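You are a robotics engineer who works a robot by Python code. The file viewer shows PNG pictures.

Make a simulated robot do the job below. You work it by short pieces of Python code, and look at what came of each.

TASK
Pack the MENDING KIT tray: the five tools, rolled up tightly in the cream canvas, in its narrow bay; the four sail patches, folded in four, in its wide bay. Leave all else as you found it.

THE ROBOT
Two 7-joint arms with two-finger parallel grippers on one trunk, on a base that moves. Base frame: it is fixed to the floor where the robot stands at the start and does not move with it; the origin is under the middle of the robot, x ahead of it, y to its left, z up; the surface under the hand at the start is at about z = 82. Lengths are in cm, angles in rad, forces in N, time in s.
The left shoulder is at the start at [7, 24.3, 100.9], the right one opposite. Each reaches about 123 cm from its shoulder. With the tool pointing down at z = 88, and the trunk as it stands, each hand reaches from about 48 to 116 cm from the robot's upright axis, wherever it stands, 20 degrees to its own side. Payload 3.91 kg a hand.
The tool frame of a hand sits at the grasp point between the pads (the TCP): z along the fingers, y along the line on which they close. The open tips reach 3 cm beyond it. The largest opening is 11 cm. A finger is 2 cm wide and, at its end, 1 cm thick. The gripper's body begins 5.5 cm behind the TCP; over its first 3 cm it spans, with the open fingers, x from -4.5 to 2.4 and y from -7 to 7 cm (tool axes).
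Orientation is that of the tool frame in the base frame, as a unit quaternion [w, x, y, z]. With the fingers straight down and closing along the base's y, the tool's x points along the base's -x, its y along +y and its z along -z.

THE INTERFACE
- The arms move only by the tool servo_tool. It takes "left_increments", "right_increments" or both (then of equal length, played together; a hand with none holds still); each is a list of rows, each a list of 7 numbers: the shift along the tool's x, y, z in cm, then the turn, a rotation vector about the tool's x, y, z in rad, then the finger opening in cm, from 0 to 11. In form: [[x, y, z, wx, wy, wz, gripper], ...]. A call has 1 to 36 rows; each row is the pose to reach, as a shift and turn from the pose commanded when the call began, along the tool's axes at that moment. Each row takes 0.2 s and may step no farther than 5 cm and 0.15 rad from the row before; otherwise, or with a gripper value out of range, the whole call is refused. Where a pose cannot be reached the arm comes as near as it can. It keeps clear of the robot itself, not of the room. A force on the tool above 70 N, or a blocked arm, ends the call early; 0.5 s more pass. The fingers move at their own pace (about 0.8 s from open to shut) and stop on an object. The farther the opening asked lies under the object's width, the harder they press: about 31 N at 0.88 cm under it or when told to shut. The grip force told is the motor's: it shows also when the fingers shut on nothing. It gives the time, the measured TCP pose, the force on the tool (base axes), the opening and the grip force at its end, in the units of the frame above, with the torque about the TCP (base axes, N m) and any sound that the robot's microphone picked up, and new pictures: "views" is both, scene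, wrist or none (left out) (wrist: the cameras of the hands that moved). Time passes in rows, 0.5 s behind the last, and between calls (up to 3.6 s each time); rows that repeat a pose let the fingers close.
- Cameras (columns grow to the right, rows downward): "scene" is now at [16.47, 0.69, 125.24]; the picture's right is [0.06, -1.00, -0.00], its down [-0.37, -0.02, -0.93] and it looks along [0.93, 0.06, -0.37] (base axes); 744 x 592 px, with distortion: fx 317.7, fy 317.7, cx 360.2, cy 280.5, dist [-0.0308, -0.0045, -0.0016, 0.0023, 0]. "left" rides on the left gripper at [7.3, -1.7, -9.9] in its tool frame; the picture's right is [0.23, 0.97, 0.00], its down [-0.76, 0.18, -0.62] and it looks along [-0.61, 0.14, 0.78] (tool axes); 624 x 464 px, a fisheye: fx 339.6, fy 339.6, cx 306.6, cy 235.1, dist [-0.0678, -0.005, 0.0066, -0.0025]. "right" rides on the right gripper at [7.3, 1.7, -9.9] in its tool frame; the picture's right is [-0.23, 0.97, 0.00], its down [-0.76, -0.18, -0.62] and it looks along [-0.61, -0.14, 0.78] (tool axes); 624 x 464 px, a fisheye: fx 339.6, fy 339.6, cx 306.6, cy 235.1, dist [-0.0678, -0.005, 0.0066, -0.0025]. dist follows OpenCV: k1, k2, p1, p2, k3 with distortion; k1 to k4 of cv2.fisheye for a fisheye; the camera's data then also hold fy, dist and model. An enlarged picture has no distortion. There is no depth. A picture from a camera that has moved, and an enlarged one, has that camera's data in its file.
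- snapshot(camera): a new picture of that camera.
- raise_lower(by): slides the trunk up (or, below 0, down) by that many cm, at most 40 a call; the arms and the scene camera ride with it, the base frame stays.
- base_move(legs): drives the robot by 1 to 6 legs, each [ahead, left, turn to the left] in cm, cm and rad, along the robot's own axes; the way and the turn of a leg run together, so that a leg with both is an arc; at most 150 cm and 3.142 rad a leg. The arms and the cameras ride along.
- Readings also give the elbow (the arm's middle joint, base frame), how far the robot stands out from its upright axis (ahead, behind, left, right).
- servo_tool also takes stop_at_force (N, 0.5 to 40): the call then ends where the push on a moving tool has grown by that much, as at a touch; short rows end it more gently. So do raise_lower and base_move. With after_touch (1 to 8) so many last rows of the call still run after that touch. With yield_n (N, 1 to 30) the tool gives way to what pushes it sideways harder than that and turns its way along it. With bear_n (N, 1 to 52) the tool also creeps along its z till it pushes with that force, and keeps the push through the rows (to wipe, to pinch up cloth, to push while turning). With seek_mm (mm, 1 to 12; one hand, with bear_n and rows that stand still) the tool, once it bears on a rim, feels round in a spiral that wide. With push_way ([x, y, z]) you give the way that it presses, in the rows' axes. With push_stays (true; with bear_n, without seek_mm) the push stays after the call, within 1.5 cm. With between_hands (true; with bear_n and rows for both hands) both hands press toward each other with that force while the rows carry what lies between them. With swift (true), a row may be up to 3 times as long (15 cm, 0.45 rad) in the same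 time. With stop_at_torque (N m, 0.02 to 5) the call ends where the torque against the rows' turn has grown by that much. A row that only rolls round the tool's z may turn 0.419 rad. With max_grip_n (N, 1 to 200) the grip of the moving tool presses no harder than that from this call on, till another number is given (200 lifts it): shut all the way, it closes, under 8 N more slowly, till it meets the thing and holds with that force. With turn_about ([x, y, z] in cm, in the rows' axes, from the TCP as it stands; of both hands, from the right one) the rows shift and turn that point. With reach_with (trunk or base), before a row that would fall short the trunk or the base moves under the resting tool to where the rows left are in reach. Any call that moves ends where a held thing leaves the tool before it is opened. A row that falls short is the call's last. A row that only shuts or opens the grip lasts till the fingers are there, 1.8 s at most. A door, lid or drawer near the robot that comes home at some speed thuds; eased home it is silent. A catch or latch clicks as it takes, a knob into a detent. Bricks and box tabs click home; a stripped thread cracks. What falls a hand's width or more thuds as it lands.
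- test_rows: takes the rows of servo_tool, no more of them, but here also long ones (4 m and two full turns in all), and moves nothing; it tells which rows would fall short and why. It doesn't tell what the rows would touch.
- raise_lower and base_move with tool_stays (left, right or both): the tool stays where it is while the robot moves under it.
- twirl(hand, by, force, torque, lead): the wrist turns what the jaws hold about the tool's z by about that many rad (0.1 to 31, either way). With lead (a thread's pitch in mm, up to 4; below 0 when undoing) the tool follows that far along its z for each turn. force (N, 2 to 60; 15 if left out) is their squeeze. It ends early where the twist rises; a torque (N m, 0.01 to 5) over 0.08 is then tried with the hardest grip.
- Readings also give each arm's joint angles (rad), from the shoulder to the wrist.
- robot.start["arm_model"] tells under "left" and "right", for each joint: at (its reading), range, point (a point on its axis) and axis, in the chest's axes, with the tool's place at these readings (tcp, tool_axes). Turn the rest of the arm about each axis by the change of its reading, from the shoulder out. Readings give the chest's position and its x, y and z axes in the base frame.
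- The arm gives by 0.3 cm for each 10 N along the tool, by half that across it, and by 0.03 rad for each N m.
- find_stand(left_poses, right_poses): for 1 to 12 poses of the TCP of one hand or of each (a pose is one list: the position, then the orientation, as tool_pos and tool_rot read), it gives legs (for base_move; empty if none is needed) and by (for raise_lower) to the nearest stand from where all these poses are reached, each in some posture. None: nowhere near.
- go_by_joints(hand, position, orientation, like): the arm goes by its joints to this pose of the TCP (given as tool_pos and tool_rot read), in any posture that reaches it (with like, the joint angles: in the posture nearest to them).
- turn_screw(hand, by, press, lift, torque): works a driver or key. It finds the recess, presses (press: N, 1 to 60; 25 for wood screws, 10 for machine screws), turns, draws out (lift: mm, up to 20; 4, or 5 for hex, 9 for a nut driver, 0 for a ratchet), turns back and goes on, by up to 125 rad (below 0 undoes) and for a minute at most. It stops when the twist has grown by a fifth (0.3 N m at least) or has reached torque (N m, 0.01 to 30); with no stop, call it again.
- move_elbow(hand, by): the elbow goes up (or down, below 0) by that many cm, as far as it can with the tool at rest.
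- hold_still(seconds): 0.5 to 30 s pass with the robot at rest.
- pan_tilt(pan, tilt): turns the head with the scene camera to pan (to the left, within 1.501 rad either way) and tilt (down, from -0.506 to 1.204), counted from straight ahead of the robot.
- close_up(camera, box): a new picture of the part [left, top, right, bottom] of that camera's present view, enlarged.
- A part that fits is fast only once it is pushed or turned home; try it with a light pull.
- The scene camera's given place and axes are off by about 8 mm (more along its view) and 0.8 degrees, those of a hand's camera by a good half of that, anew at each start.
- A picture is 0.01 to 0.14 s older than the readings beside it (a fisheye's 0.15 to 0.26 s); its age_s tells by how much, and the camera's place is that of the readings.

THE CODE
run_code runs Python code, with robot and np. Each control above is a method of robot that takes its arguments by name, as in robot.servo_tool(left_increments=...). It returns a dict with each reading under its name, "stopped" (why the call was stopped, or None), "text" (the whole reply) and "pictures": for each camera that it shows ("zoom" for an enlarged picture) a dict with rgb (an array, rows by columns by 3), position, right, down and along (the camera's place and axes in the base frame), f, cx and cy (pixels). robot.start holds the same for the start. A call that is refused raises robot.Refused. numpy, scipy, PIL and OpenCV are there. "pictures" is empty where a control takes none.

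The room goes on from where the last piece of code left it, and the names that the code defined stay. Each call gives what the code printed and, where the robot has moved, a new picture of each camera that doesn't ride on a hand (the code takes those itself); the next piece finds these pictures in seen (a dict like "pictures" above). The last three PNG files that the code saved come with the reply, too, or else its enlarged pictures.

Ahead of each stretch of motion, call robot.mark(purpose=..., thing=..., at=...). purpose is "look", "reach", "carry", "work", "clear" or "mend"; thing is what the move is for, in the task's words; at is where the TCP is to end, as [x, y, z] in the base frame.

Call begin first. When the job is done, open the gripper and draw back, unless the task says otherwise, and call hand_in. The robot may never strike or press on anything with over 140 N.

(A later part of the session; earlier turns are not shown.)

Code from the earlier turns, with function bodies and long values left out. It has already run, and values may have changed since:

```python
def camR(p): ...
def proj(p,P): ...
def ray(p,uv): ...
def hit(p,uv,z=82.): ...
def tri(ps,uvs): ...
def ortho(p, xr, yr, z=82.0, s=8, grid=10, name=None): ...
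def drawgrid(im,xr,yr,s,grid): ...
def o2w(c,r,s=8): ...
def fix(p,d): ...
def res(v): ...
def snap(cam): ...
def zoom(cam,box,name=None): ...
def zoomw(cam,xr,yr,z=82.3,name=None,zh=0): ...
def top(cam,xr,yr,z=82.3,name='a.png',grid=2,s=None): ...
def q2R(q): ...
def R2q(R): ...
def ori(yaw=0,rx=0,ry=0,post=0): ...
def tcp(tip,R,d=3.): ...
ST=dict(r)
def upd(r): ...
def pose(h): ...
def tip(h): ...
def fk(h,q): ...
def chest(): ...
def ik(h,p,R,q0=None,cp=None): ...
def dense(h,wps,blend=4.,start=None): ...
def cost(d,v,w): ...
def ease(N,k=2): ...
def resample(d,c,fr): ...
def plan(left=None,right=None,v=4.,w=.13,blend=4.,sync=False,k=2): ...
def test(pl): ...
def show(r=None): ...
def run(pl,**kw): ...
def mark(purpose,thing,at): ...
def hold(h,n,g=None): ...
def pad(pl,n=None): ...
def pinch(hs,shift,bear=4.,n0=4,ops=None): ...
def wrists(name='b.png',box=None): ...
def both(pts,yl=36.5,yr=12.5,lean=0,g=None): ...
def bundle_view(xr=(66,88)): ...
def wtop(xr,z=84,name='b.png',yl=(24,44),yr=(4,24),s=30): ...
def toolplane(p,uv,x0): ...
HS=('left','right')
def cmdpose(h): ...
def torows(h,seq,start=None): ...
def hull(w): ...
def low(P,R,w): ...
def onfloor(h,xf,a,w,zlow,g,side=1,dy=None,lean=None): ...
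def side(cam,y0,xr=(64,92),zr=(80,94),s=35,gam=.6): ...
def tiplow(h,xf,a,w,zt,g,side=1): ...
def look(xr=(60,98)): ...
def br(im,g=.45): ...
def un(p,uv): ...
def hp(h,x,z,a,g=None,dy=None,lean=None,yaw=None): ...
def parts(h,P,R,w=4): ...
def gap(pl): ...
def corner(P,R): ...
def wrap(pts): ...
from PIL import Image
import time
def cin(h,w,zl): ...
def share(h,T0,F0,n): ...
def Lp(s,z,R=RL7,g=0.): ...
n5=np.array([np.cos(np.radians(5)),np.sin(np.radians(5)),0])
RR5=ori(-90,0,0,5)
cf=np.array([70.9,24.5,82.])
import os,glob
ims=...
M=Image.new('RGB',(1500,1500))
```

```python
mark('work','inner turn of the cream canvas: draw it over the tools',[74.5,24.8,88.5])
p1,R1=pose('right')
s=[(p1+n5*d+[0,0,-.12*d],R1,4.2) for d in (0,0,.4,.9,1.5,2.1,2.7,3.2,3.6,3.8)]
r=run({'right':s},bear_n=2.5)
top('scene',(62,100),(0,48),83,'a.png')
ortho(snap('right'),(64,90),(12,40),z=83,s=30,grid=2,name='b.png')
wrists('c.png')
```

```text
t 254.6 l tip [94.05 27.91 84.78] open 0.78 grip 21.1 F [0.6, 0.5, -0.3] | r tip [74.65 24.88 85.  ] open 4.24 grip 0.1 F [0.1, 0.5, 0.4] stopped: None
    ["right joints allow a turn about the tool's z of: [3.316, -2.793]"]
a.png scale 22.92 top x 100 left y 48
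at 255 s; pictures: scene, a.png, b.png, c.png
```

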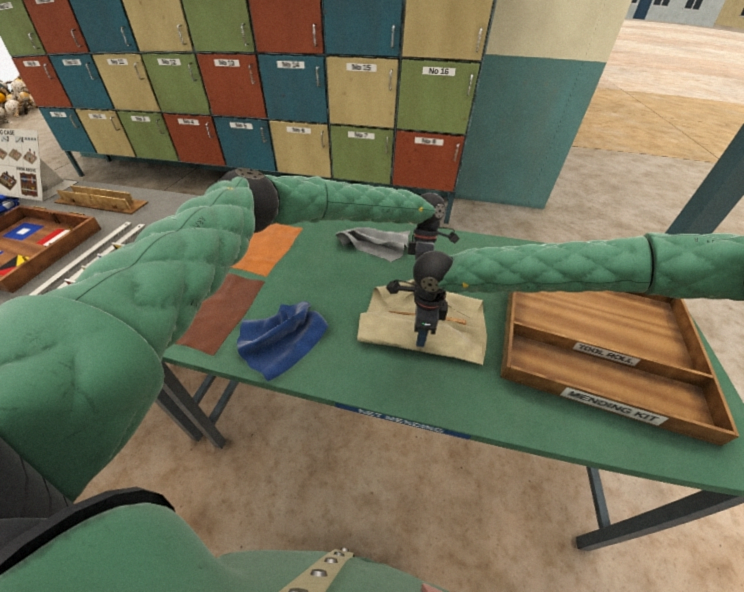

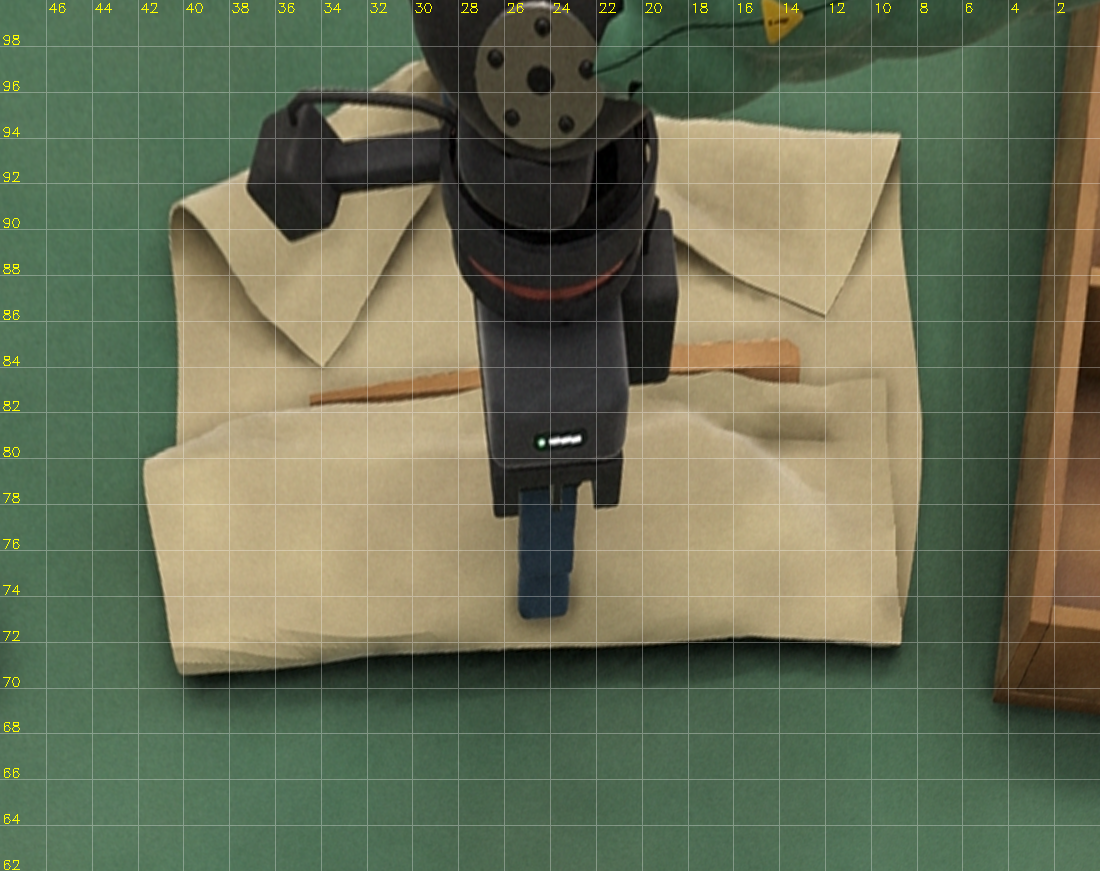

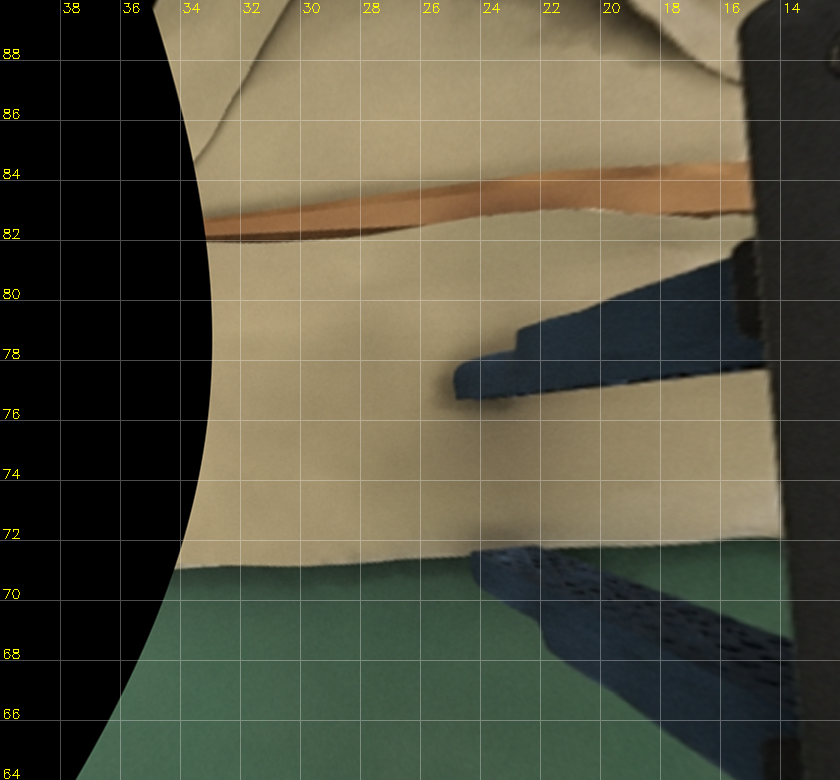

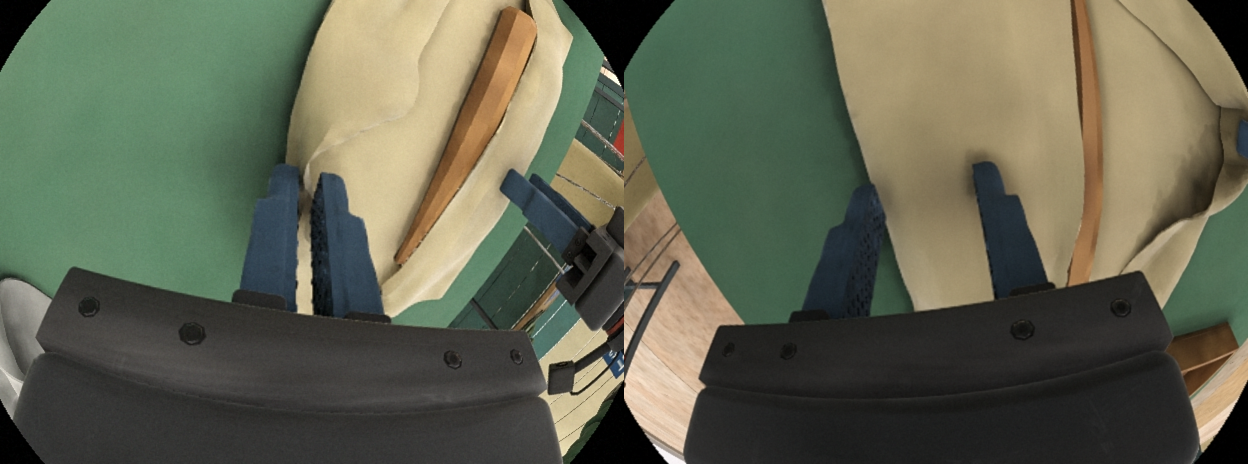

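```python
YC=22.5; YAW=5
def RF(xf,a,w,zl,g=None,side=1): return onfloor('right',xf,a,w,zl,w if g is None else g,side=side,dy=0,lean=0)
p1,R1=pose('right')
wr=[(p1+[0,0,1.5],R1,4.2),RF(85.2,14,11,87.0),RF(85.2,20,11,82.55)]
pl=plan(right=wr,v=2.,w=.1,blend=1.5)
print(len(pl['right']),gap(pl).min(),test(pl)['text'][:100])
pl2=None
if gap(pl).min()>2.0:
    mark('mend','fid and the other tools: gather them',wr[-1][0])
    r=run(pl)
    r=run(plan(right=[RF(81.6,20,11,82.55)],v=.7))
    top('scene',(62,100),(0,48),83,'a.png')
    ortho(snap('right'),(64,90),(12,40),z=83,s=30,grid=2,name='b.png')
    wrists('c.png')
```

```text
8 3.5 every row is in reach
t 256.7 l tip [94.05 27.92 84.8 ] open 0.78 grip 22.0 F [0.7, 0.3, -0.3] | r tip [80.01 22.4  84.69] open 11.00 grip 0.0 F [-0.3, 0.3, 0.1] stopped: None
    ["right joints allow a turn about the tool's z of: [3.84, -2.443]"]
t 258.9 l tip [94.06 27.91 84.78] open 0.78 grip 22.2 F [0.6, 0.5, 0.0] | r tip [76.49 22.5  84.62] open 11.00 grip 0.1 F [1.1, 0.4, 0.3] stopped: None
    ["right joints allow a turn about the tool's z of: [3.84, -2.443]"]
a.png scale 22.92 top x 100 left y 48
at 259 s; pictures: scene, a.png, b.png, c.png
```

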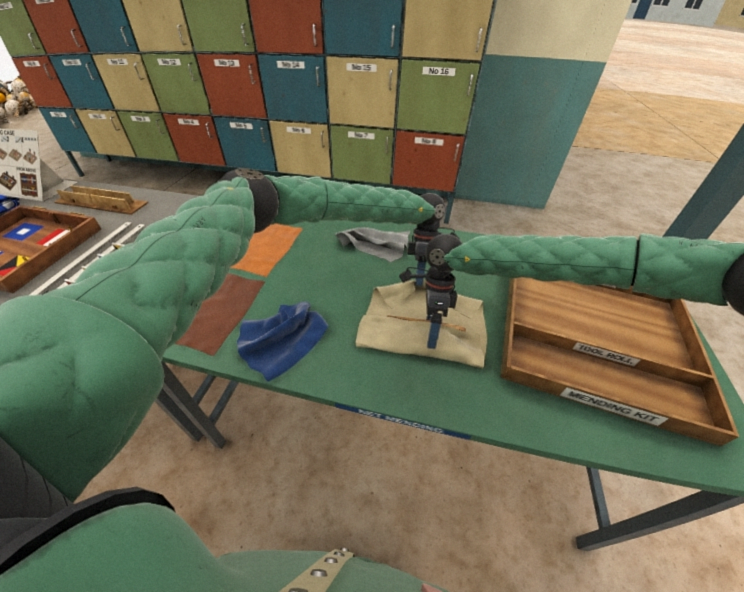

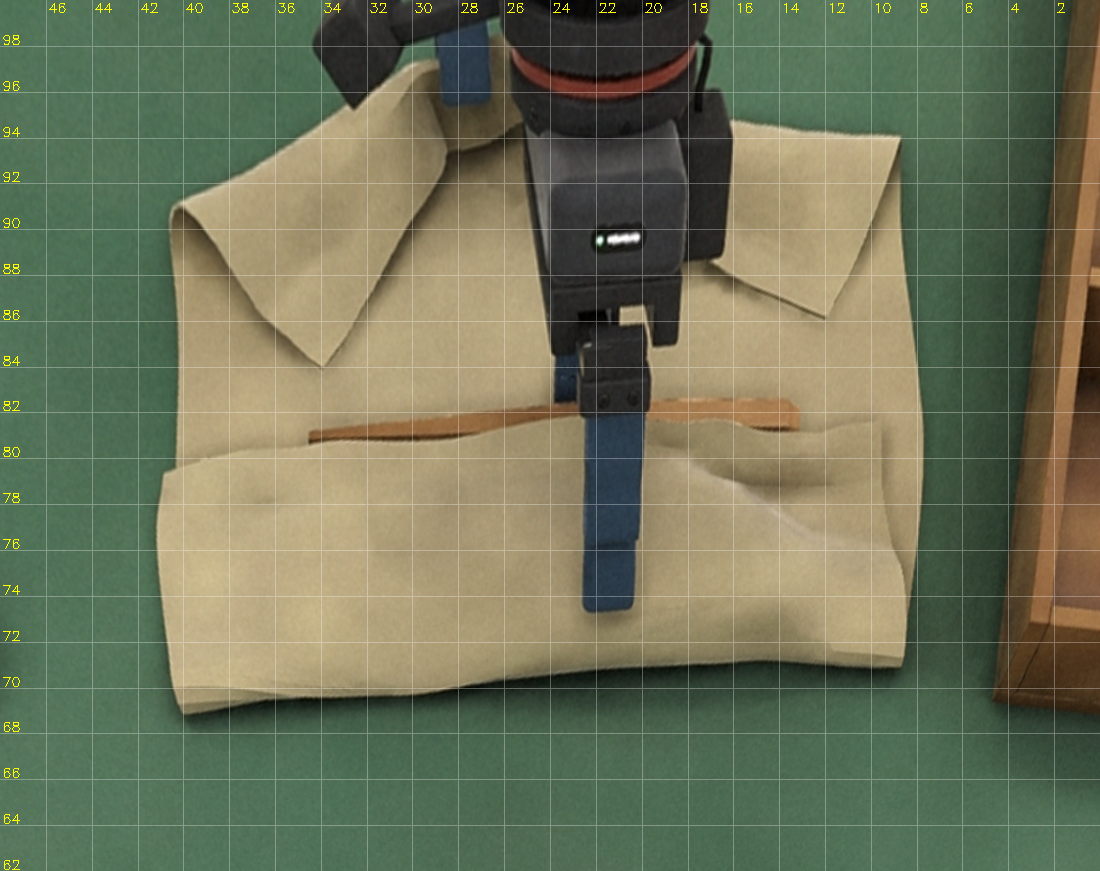

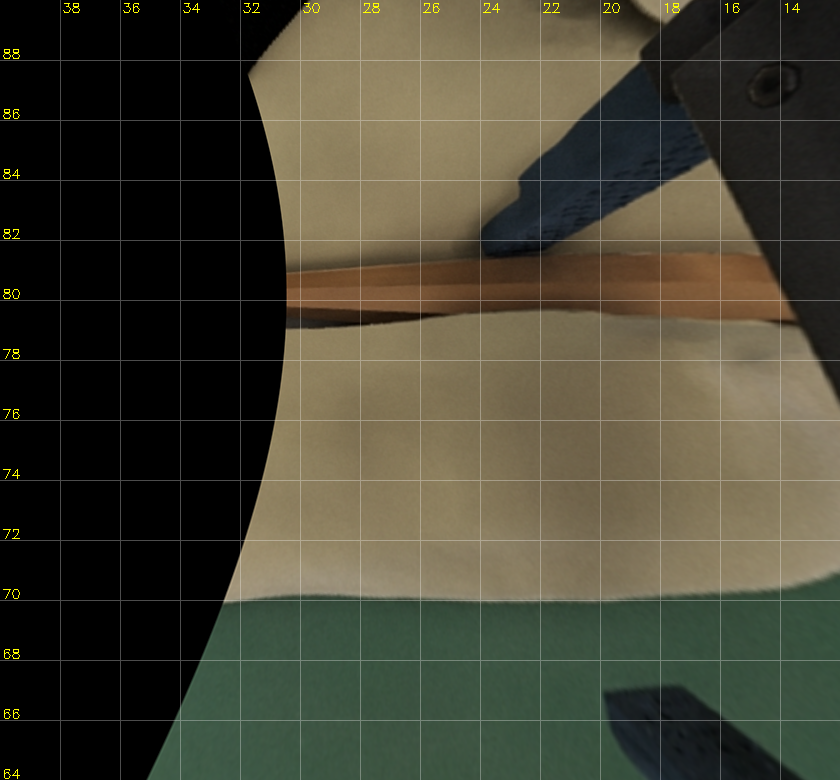

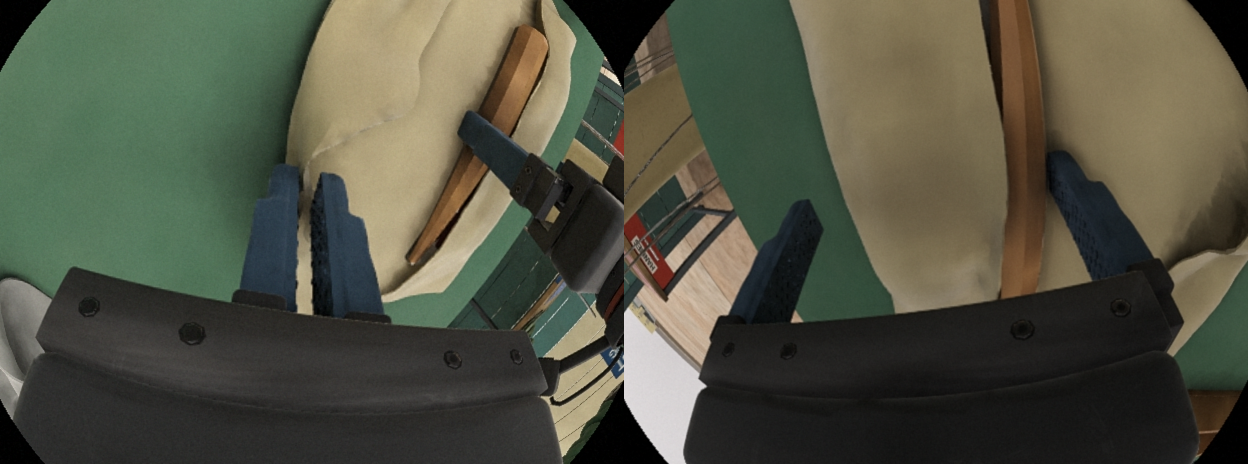

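```python
s=plan(right=[RF(81.0,8,11,82.55),RF(81.0,-1,11,82.4)],v=1.2,w=.09,blend=.5)['right']
s+=[RF(81.0,-1+(11-w_)*.8,float(w_),82.45) for w_ in np.arange(10.4,6.3,-.5)]
s+=[s[-1]]*2
print(len(s))
r=run({'right':s},max_grip_n=12)
top('scene',(62,100),(0,48),83,'a.png')
ortho(snap('right'),(64,90),(12,40),z=83,s=30,grid=2,name='b.png')
wrists('c.png')
```

```text
18
t 262.7 l tip [94.05 27.89 84.76] open 0.78 grip 22.1 F [0.5, 0.8, -0.2] | r tip [77.79 22.53 82.65] open 9.23 grip 11.8 F [-0.1, 0.0, 0.2] stopped: None
    ['left_mean force: [0.66, 0.61, -0.13]', 'right_mean force: [-0.4, 0.01, 0.28]', "right joints allow a turn about the tool's z of: [3.316, -2.618]"]
a.png scale 22.92 top x 100 left y 48
at 267 s; pictures: scene, a.png, b.png, c.png
```

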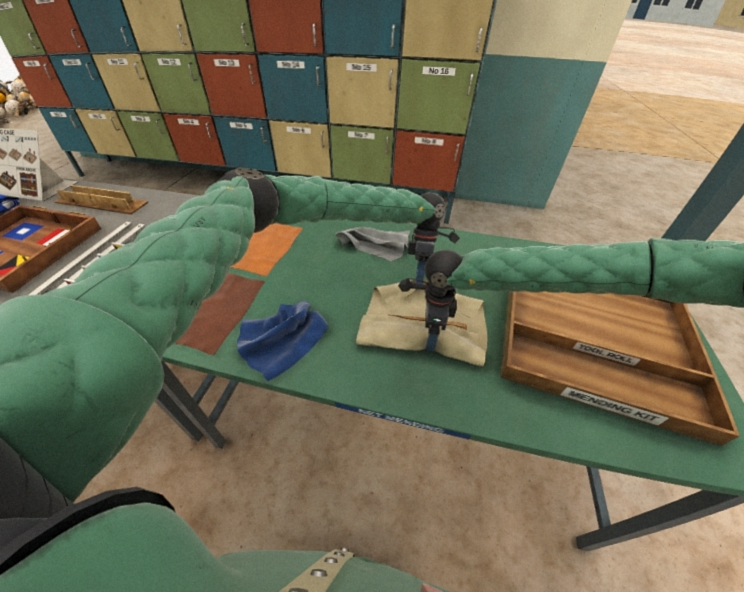

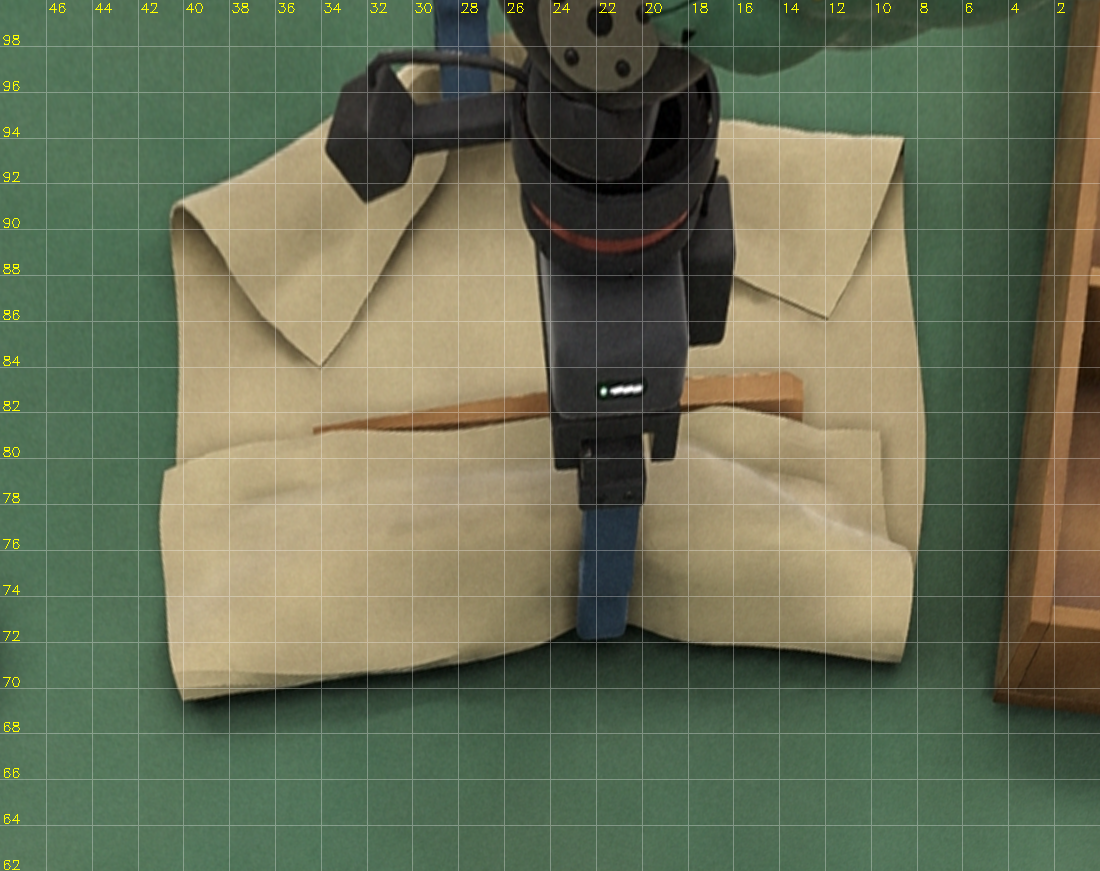

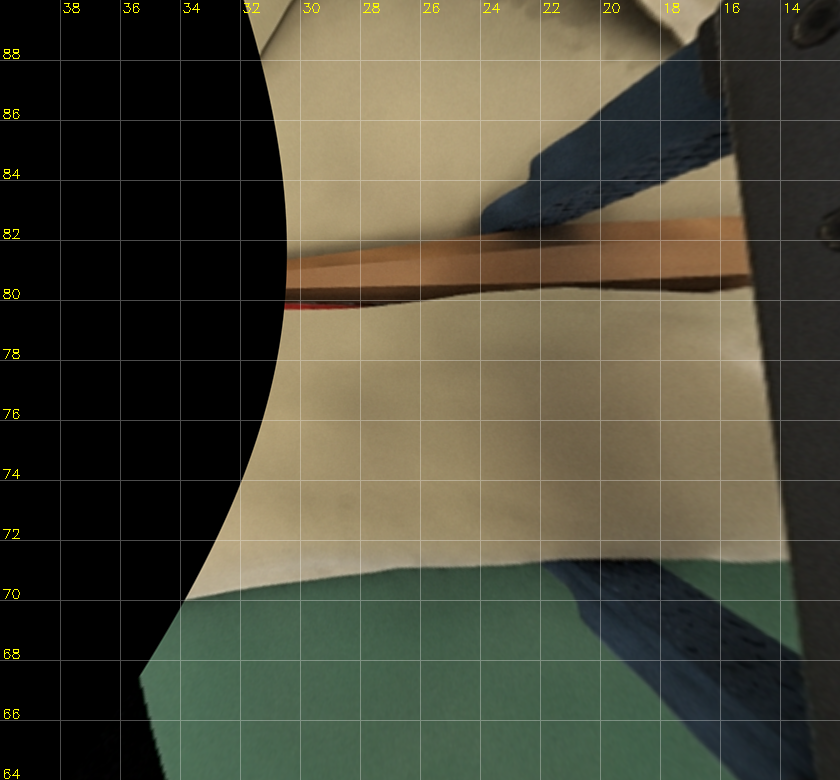

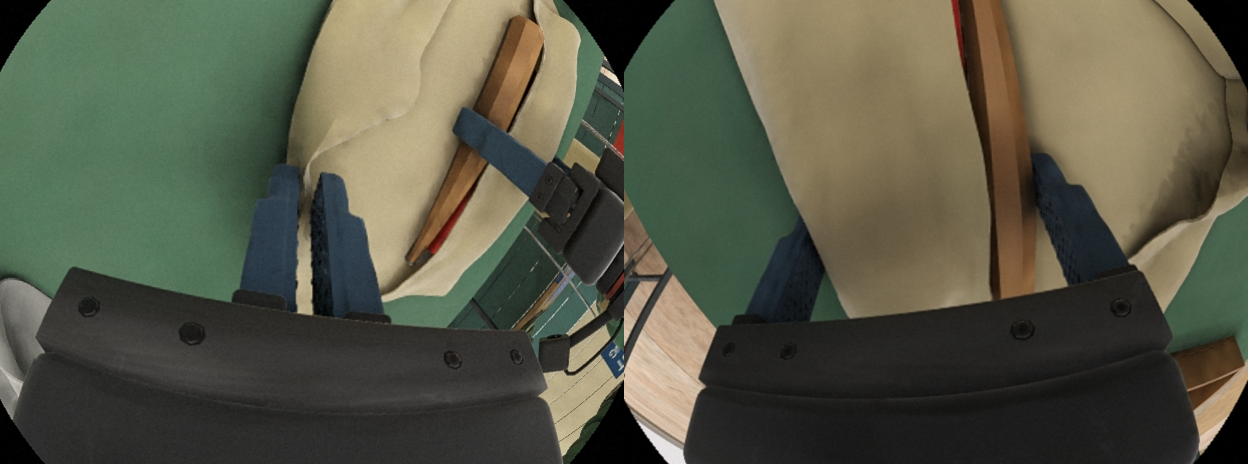

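```python
s=[RF(82.3,a_,w_,82.5,g=5.5) for a_,w_ in [(6,9.2),(11,9.2),(17,9.1),(23,8.9),(29,8.6),(35,8.3),(40,8.0),(43,7.8),(44,7.7)]]
RL50=ori(90,0,50,7)
pq=plan(left=[Lp(25.0,84.8,RL50)],v=1.5,w=.07)['left']
pl=pad({'left':pq,'right':s}); print(len(pq),gap(pl),test(pl)['text'][:200])
```

```text
9 [8.9 8.1 7.2 6.2 5.4 4.3 3.2 2.6 2.5] every row is in reach
at 270 s; pictures: scene
```

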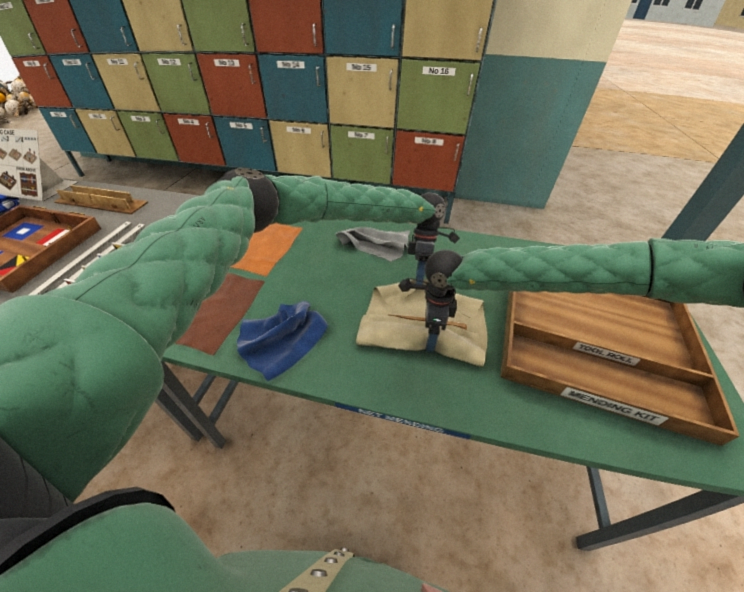

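```python
s=[RF(82.3,a_,w_,82.55,g=5.5) for a_,w_ in [(6,9.2),(10,9.2),(15,9.1),(20,9.),(25,8.8),(30,8.6),(34,8.4),(37,8.3),(39,8.2)]]
pl=pad({'left':pq,'right':s})
mark('work','tools in the cream canvas: roll them together',s[-1][0])
r=run(pl)
top('scene',(62,100),(0,48),83,'a.png')
ortho(snap('right'),(64,90),(12,40),z=83,s=30,grid=2,name='b.png')
wrists('c.png')
```

```text
t 272.4 l tip [94.08 27.84 84.84] open 0.78 grip 21.2 F [1.2, 1.0, -0.1] | r tip [79.08 22.51 85.54] open 5.80 grip 0.2 F [0.0, 0.3, 0.1] stopped: None
    ["left joints allow a turn about the tool's z of: [2.094, -4.014]", "right joints allow a turn about the tool's z of: [4.014, -2.269]"]
a.png scale 22.92 top x 100 left y 48
at 273 s; pictures: scene, a.png, b.png, c.png
```

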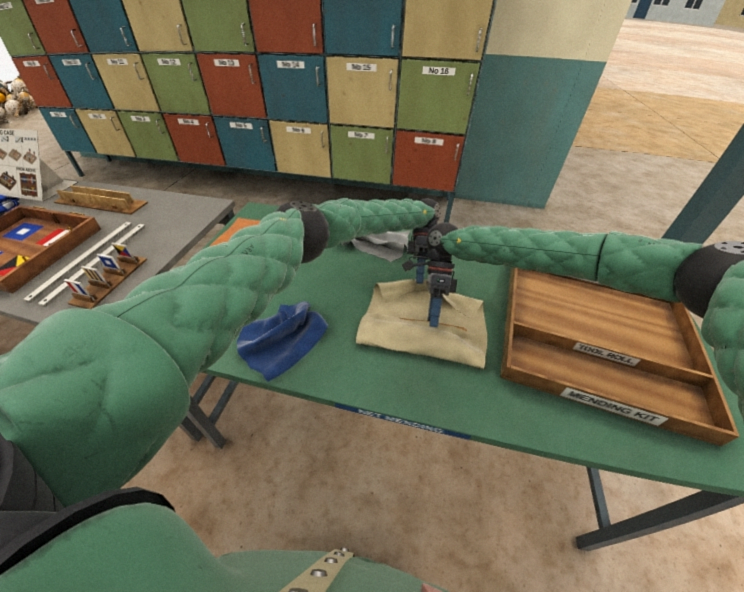

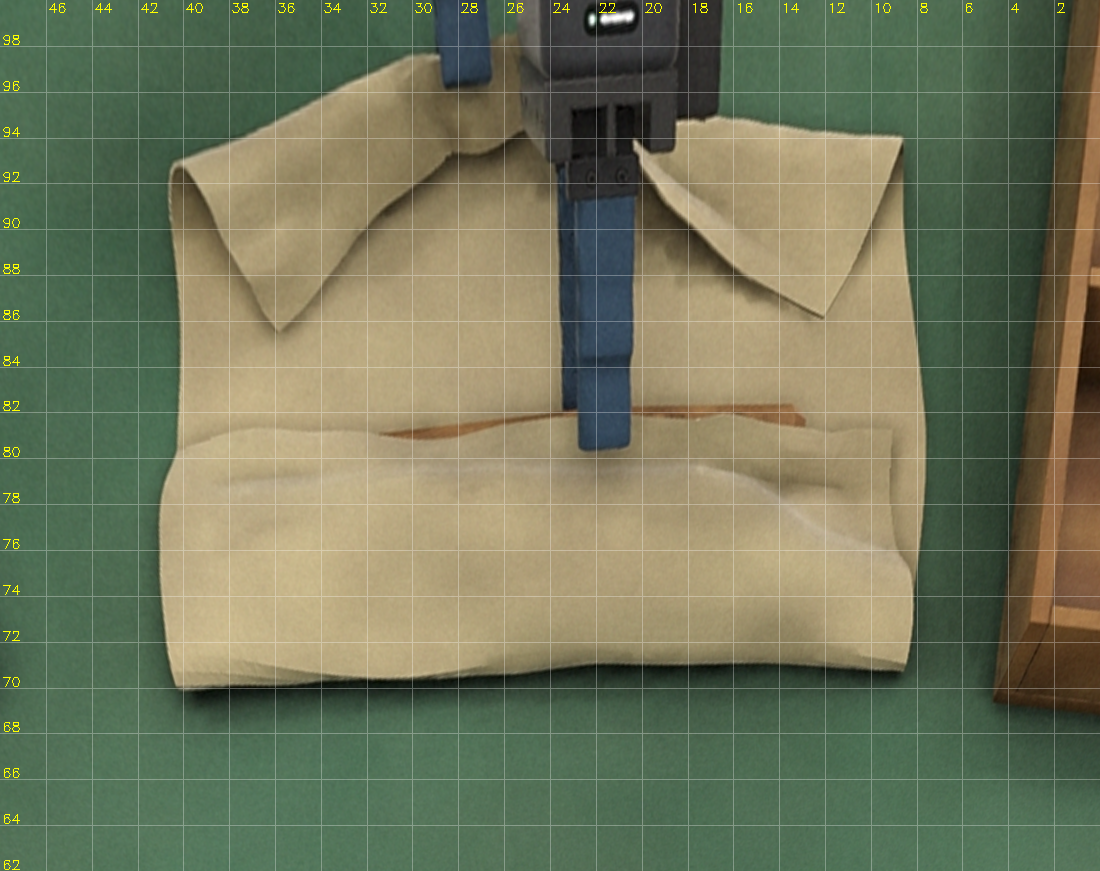

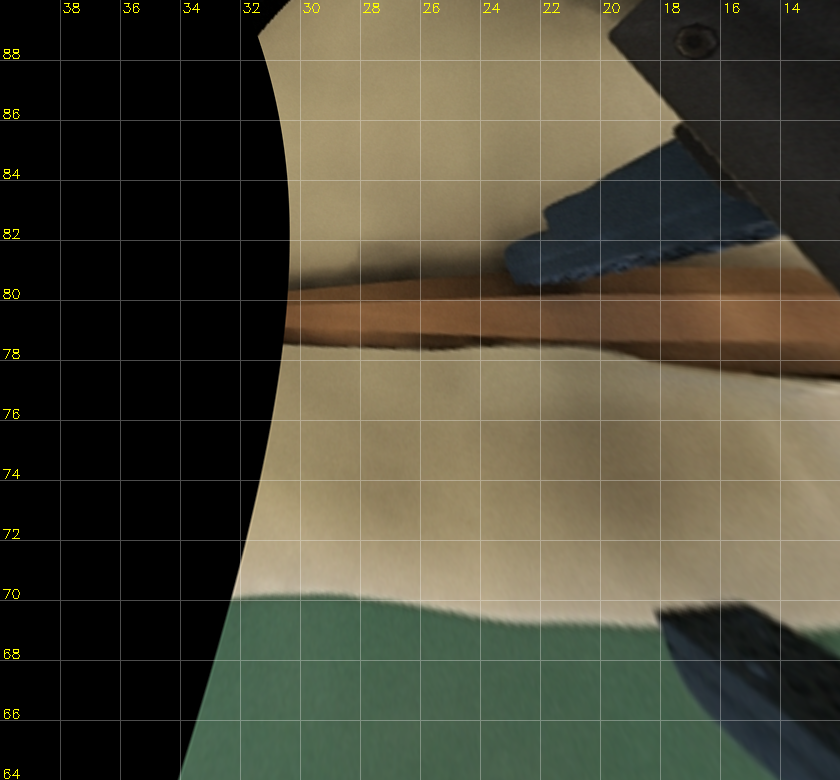

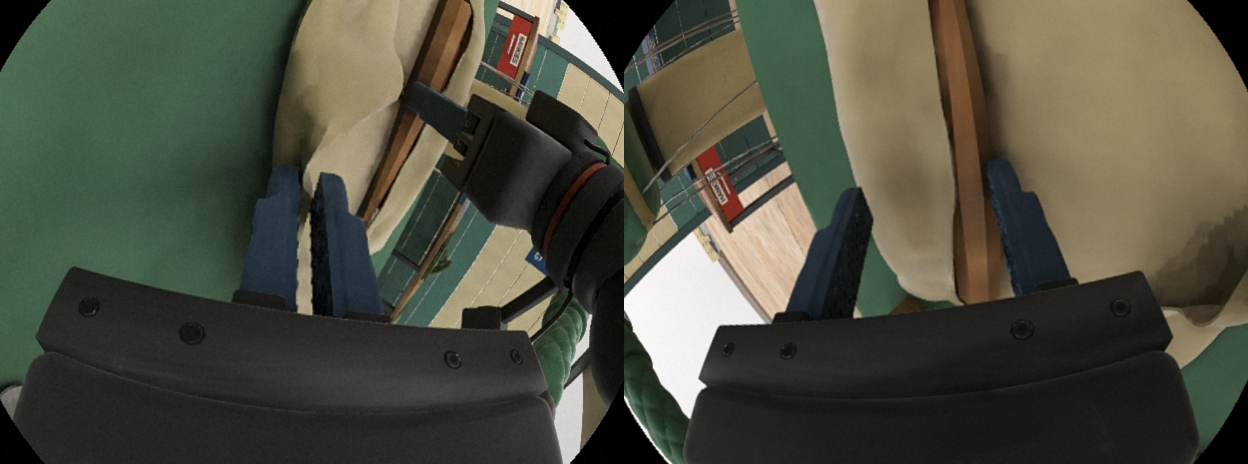

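```python
n2=np.array([np.cos(np.radians(2)),np.sin(np.radians(2)),0])
RP={'left':ori(90,0,0,2),'right':ori(-90,0,0,2)}
CF={'left':np.array([70.5,38.3,82.]),'right':np.array([71.2,10.7,82.])}
pL,RL_=pose('left'); pR,RR_=pose('right')
wl=[(pL+[1.2,0,0],RL_,3.5),(pL+[3.,0,3.],RL_,3.5),(tcp([90,36,94],ori(90,0,25,4)),ori(90,0,25,4),3.5),(tcp(CF['left']+[0,0,9],RP['left']),RP['left'],3.5),(tcp(CF['left']+[0,0,4.5],RP['left']),RP['left'],3.5)]
wr=[(pR+[.5,0,1.],RR_,5.8),(pR+[.5,-1,4.],RR_,5.8),(tcp([76,14,93],ori(-90,0,15,3)),ori(-90,0,15,3),3.5),(tcp(CF['right']+[0,0,9],RP['right']),RP['right'],3.5),(tcp(CF['right']+[0,0,4.5],RP['right']),RP['right'],3.5)]
pq=plan(left=wl,v=3.,w=.13,blend=2.5)['left']; pq=hold('left',2,3.5)+pq
pr=plan(right=wr,v=2.2,w=.11,blend=2.5)['right']; pr=hold('right',3,5.8)+pr
pl=pad({'left':pq,'right':pr}); print(len(pq),len(pr),gap(pl),test(pl)['text'][:200])
if gap(pl).min()>2.4:
    mark('reach','ends of the inner fold of the cream canvas',[71,24.5,89.5])
    r=run(pl,max_grip_n=200)
    top('scene',(62,104),(0,48),83,'a.png')
    wtop((62,86),83,'b.png',yl=(26,46),yr=(3,23),s=28)
```

```text
18 17 [3.9 3.9 4.5 4.7 3.7 4.2 4.  4.9 7.1 7.4 7.6 7.9 8.4 9.1 9.3 9.6 9.6 9.6] every row is in reach
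t 277.9 l tip [70.61 38.28 86.42] open 3.46 grip 0.1 F [0.3, -0.6, 0.5] | r tip [71.2  10.69 86.46] open 3.51 grip 0.1 F [0.1, -0.1, 0.3] stopped: None
    ["left joints allow a turn about the tool's z of: [2.793, -3.142]", "right joints allow a turn about the tool's z of: [3.316, -2.793]"]
a.png scale 21.43 top x 104 left y 48
at 278 s; pictures: scene, a.png, b.png
```

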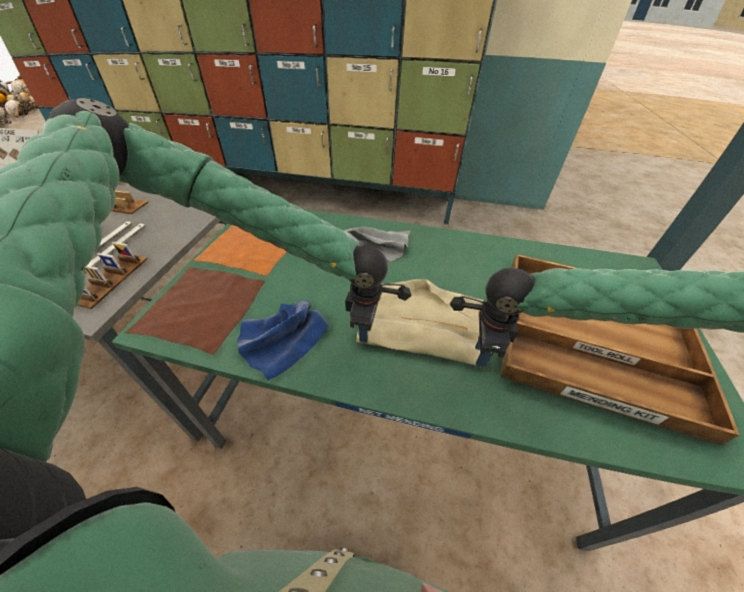

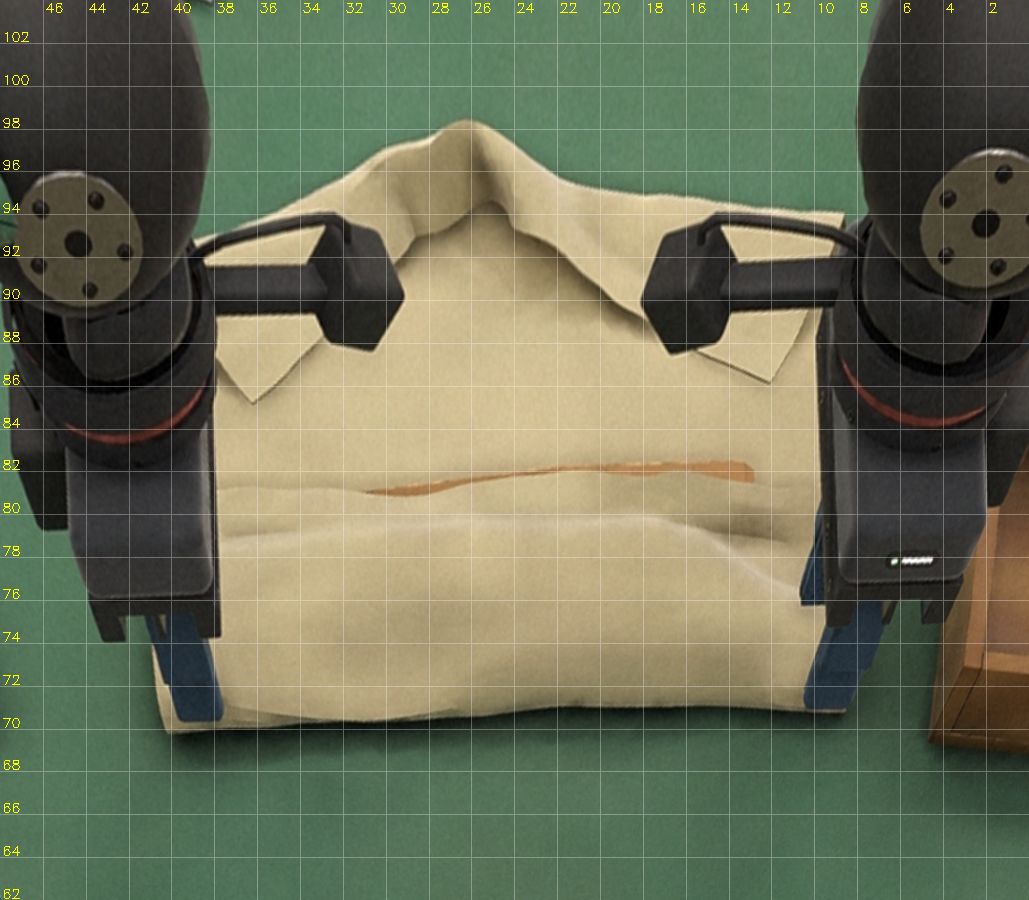

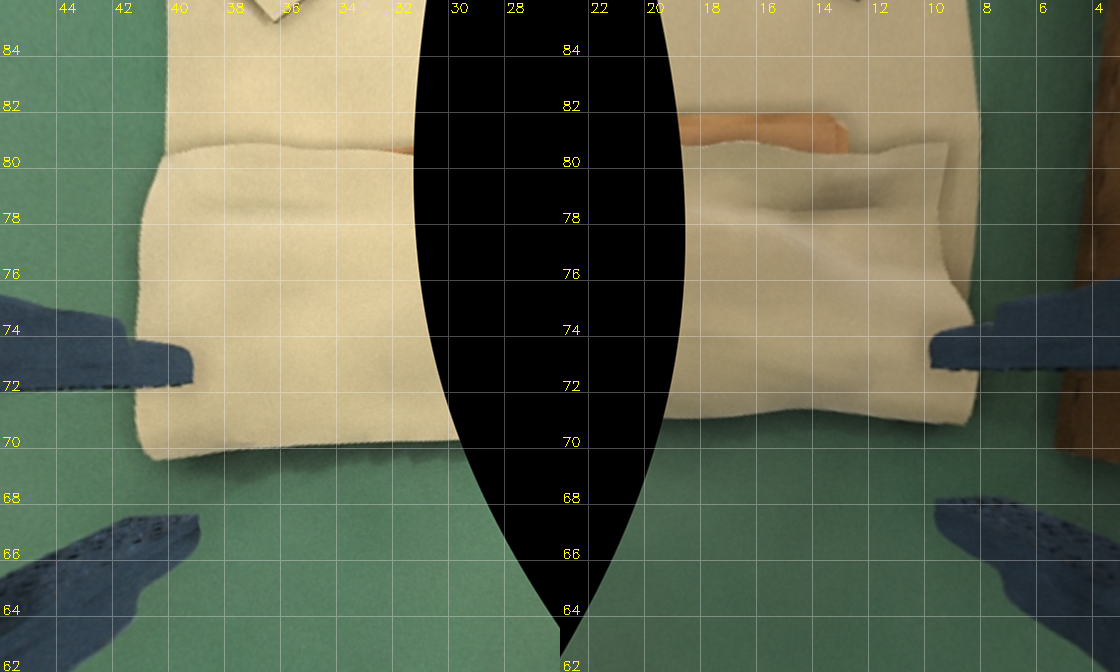

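```python
pl=plan(**{h:[(tcp(CF[h]+[0,0,.55],RP[h]),RP[h],3.5)] for h in HS},v=1.2)
for h in HS:
    p1=pl[h][-1][0]
    s=[(p1+n2*(3.5-g)/2*.8,RP[h],float(g)) for g in (2.7,1.9,1.2,0.)]
    pl[h]+=s+[s[-1]]*3
r=run(pl)
if all(.1<ST[h+'_gripper_opening']<2 for h in HS) if 'left_gripper_opening' in ST else print([k for k in ST if 'left' in k]):
    pass
wrists('c.png')
```

```text
t 280.6 l tip [71.84 38.35 82.66] open 0.31 grip 6.0 F [-0.6, -1.0, 5.5] | r tip [72.58 10.73 82.57] open 0.23 grip 31.1 F [-0.5, 0.2, 0.7] stopped: None
    ['left_mean force: [-0.59, -0.95, 5.45]', 'right_mean force: [-0.56, 0.17, 0.67]', "left joints allow a turn about the tool's z of: [2.793, -3.316]", "right joints allow a turn about the tool's z of: [3.316, -2.793]"]
['left_tool_pos', 'left_tool_rot', 'left_wrist_force', 'left_wrist_torque', 'left_opening', 'left_grasp_force', 'left_joint angles', 'left_elbow', 'trunk travel left (down, up)', "left joints allow a turn about the tool's z of", 'stopped in row 13 (left hand)', 'stopped in row 6 (left hand)', 'left_mean force', 'stopped in row 9 (left hand)', 'stopped in row 4 (left hand)']
at 281 s; pictures: scene, c.png
```

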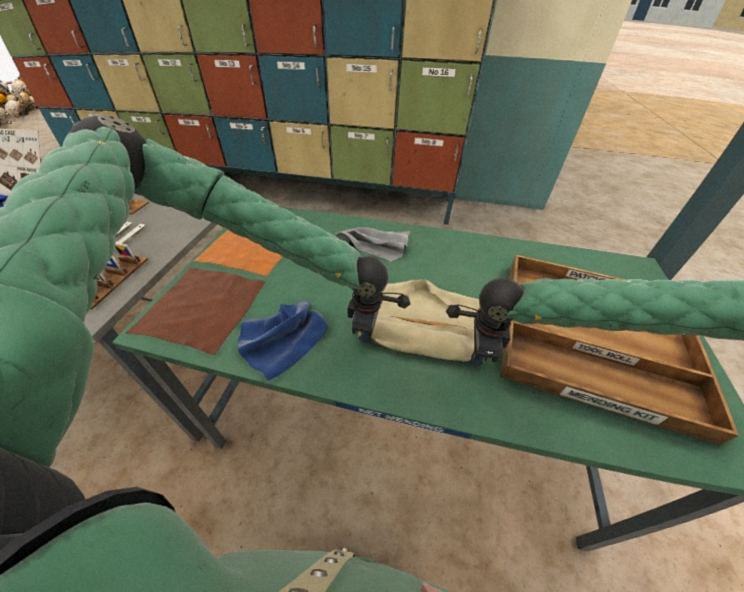

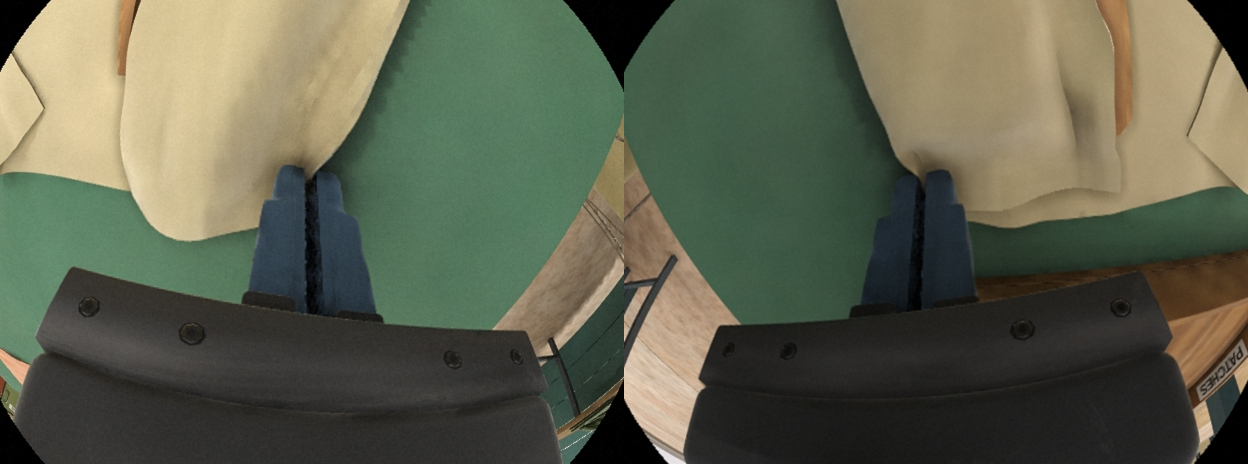

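```python
mark('work','inner flap of the cream canvas: draw it over the tools',[76,24.5,89])
tp={h:tip(h) for h in HS}
pl=plan(**{h:[(tcp(tp[h]+[.3,0,2.2],RP[h]),RP[h],0.),(tcp(tp[h]+[3.6,0,3.8],RP[h]),RP[h],0.)] for h in HS},v=1.,blend=1.5)
r=run(pl)
top('scene',(62,104),(0,48),83,'a.png')
wtop((64,90),83,'b.png',yl=(26,46),yr=(3,23),s=28)
wrists('c.png')
```

```text
t 282.5 l tip [75.46 38.34 86.45] open 0.31 grip 5.8 F [-0.2, -0.8, 0.4] | r tip [76.22 10.7  86.35] open 0.23 grip 31.0 F [0.0, 0.9, 0.1] stopped: None
    ["left joints allow a turn about the tool's z of: [2.793, -3.316]", "right joints allow a turn about the tool's z of: [3.316, -2.618]"]
a.png scale 21.43 top x 104 left y 48
at 283 s; pictures: scene, a.png, b.png, c.png
```

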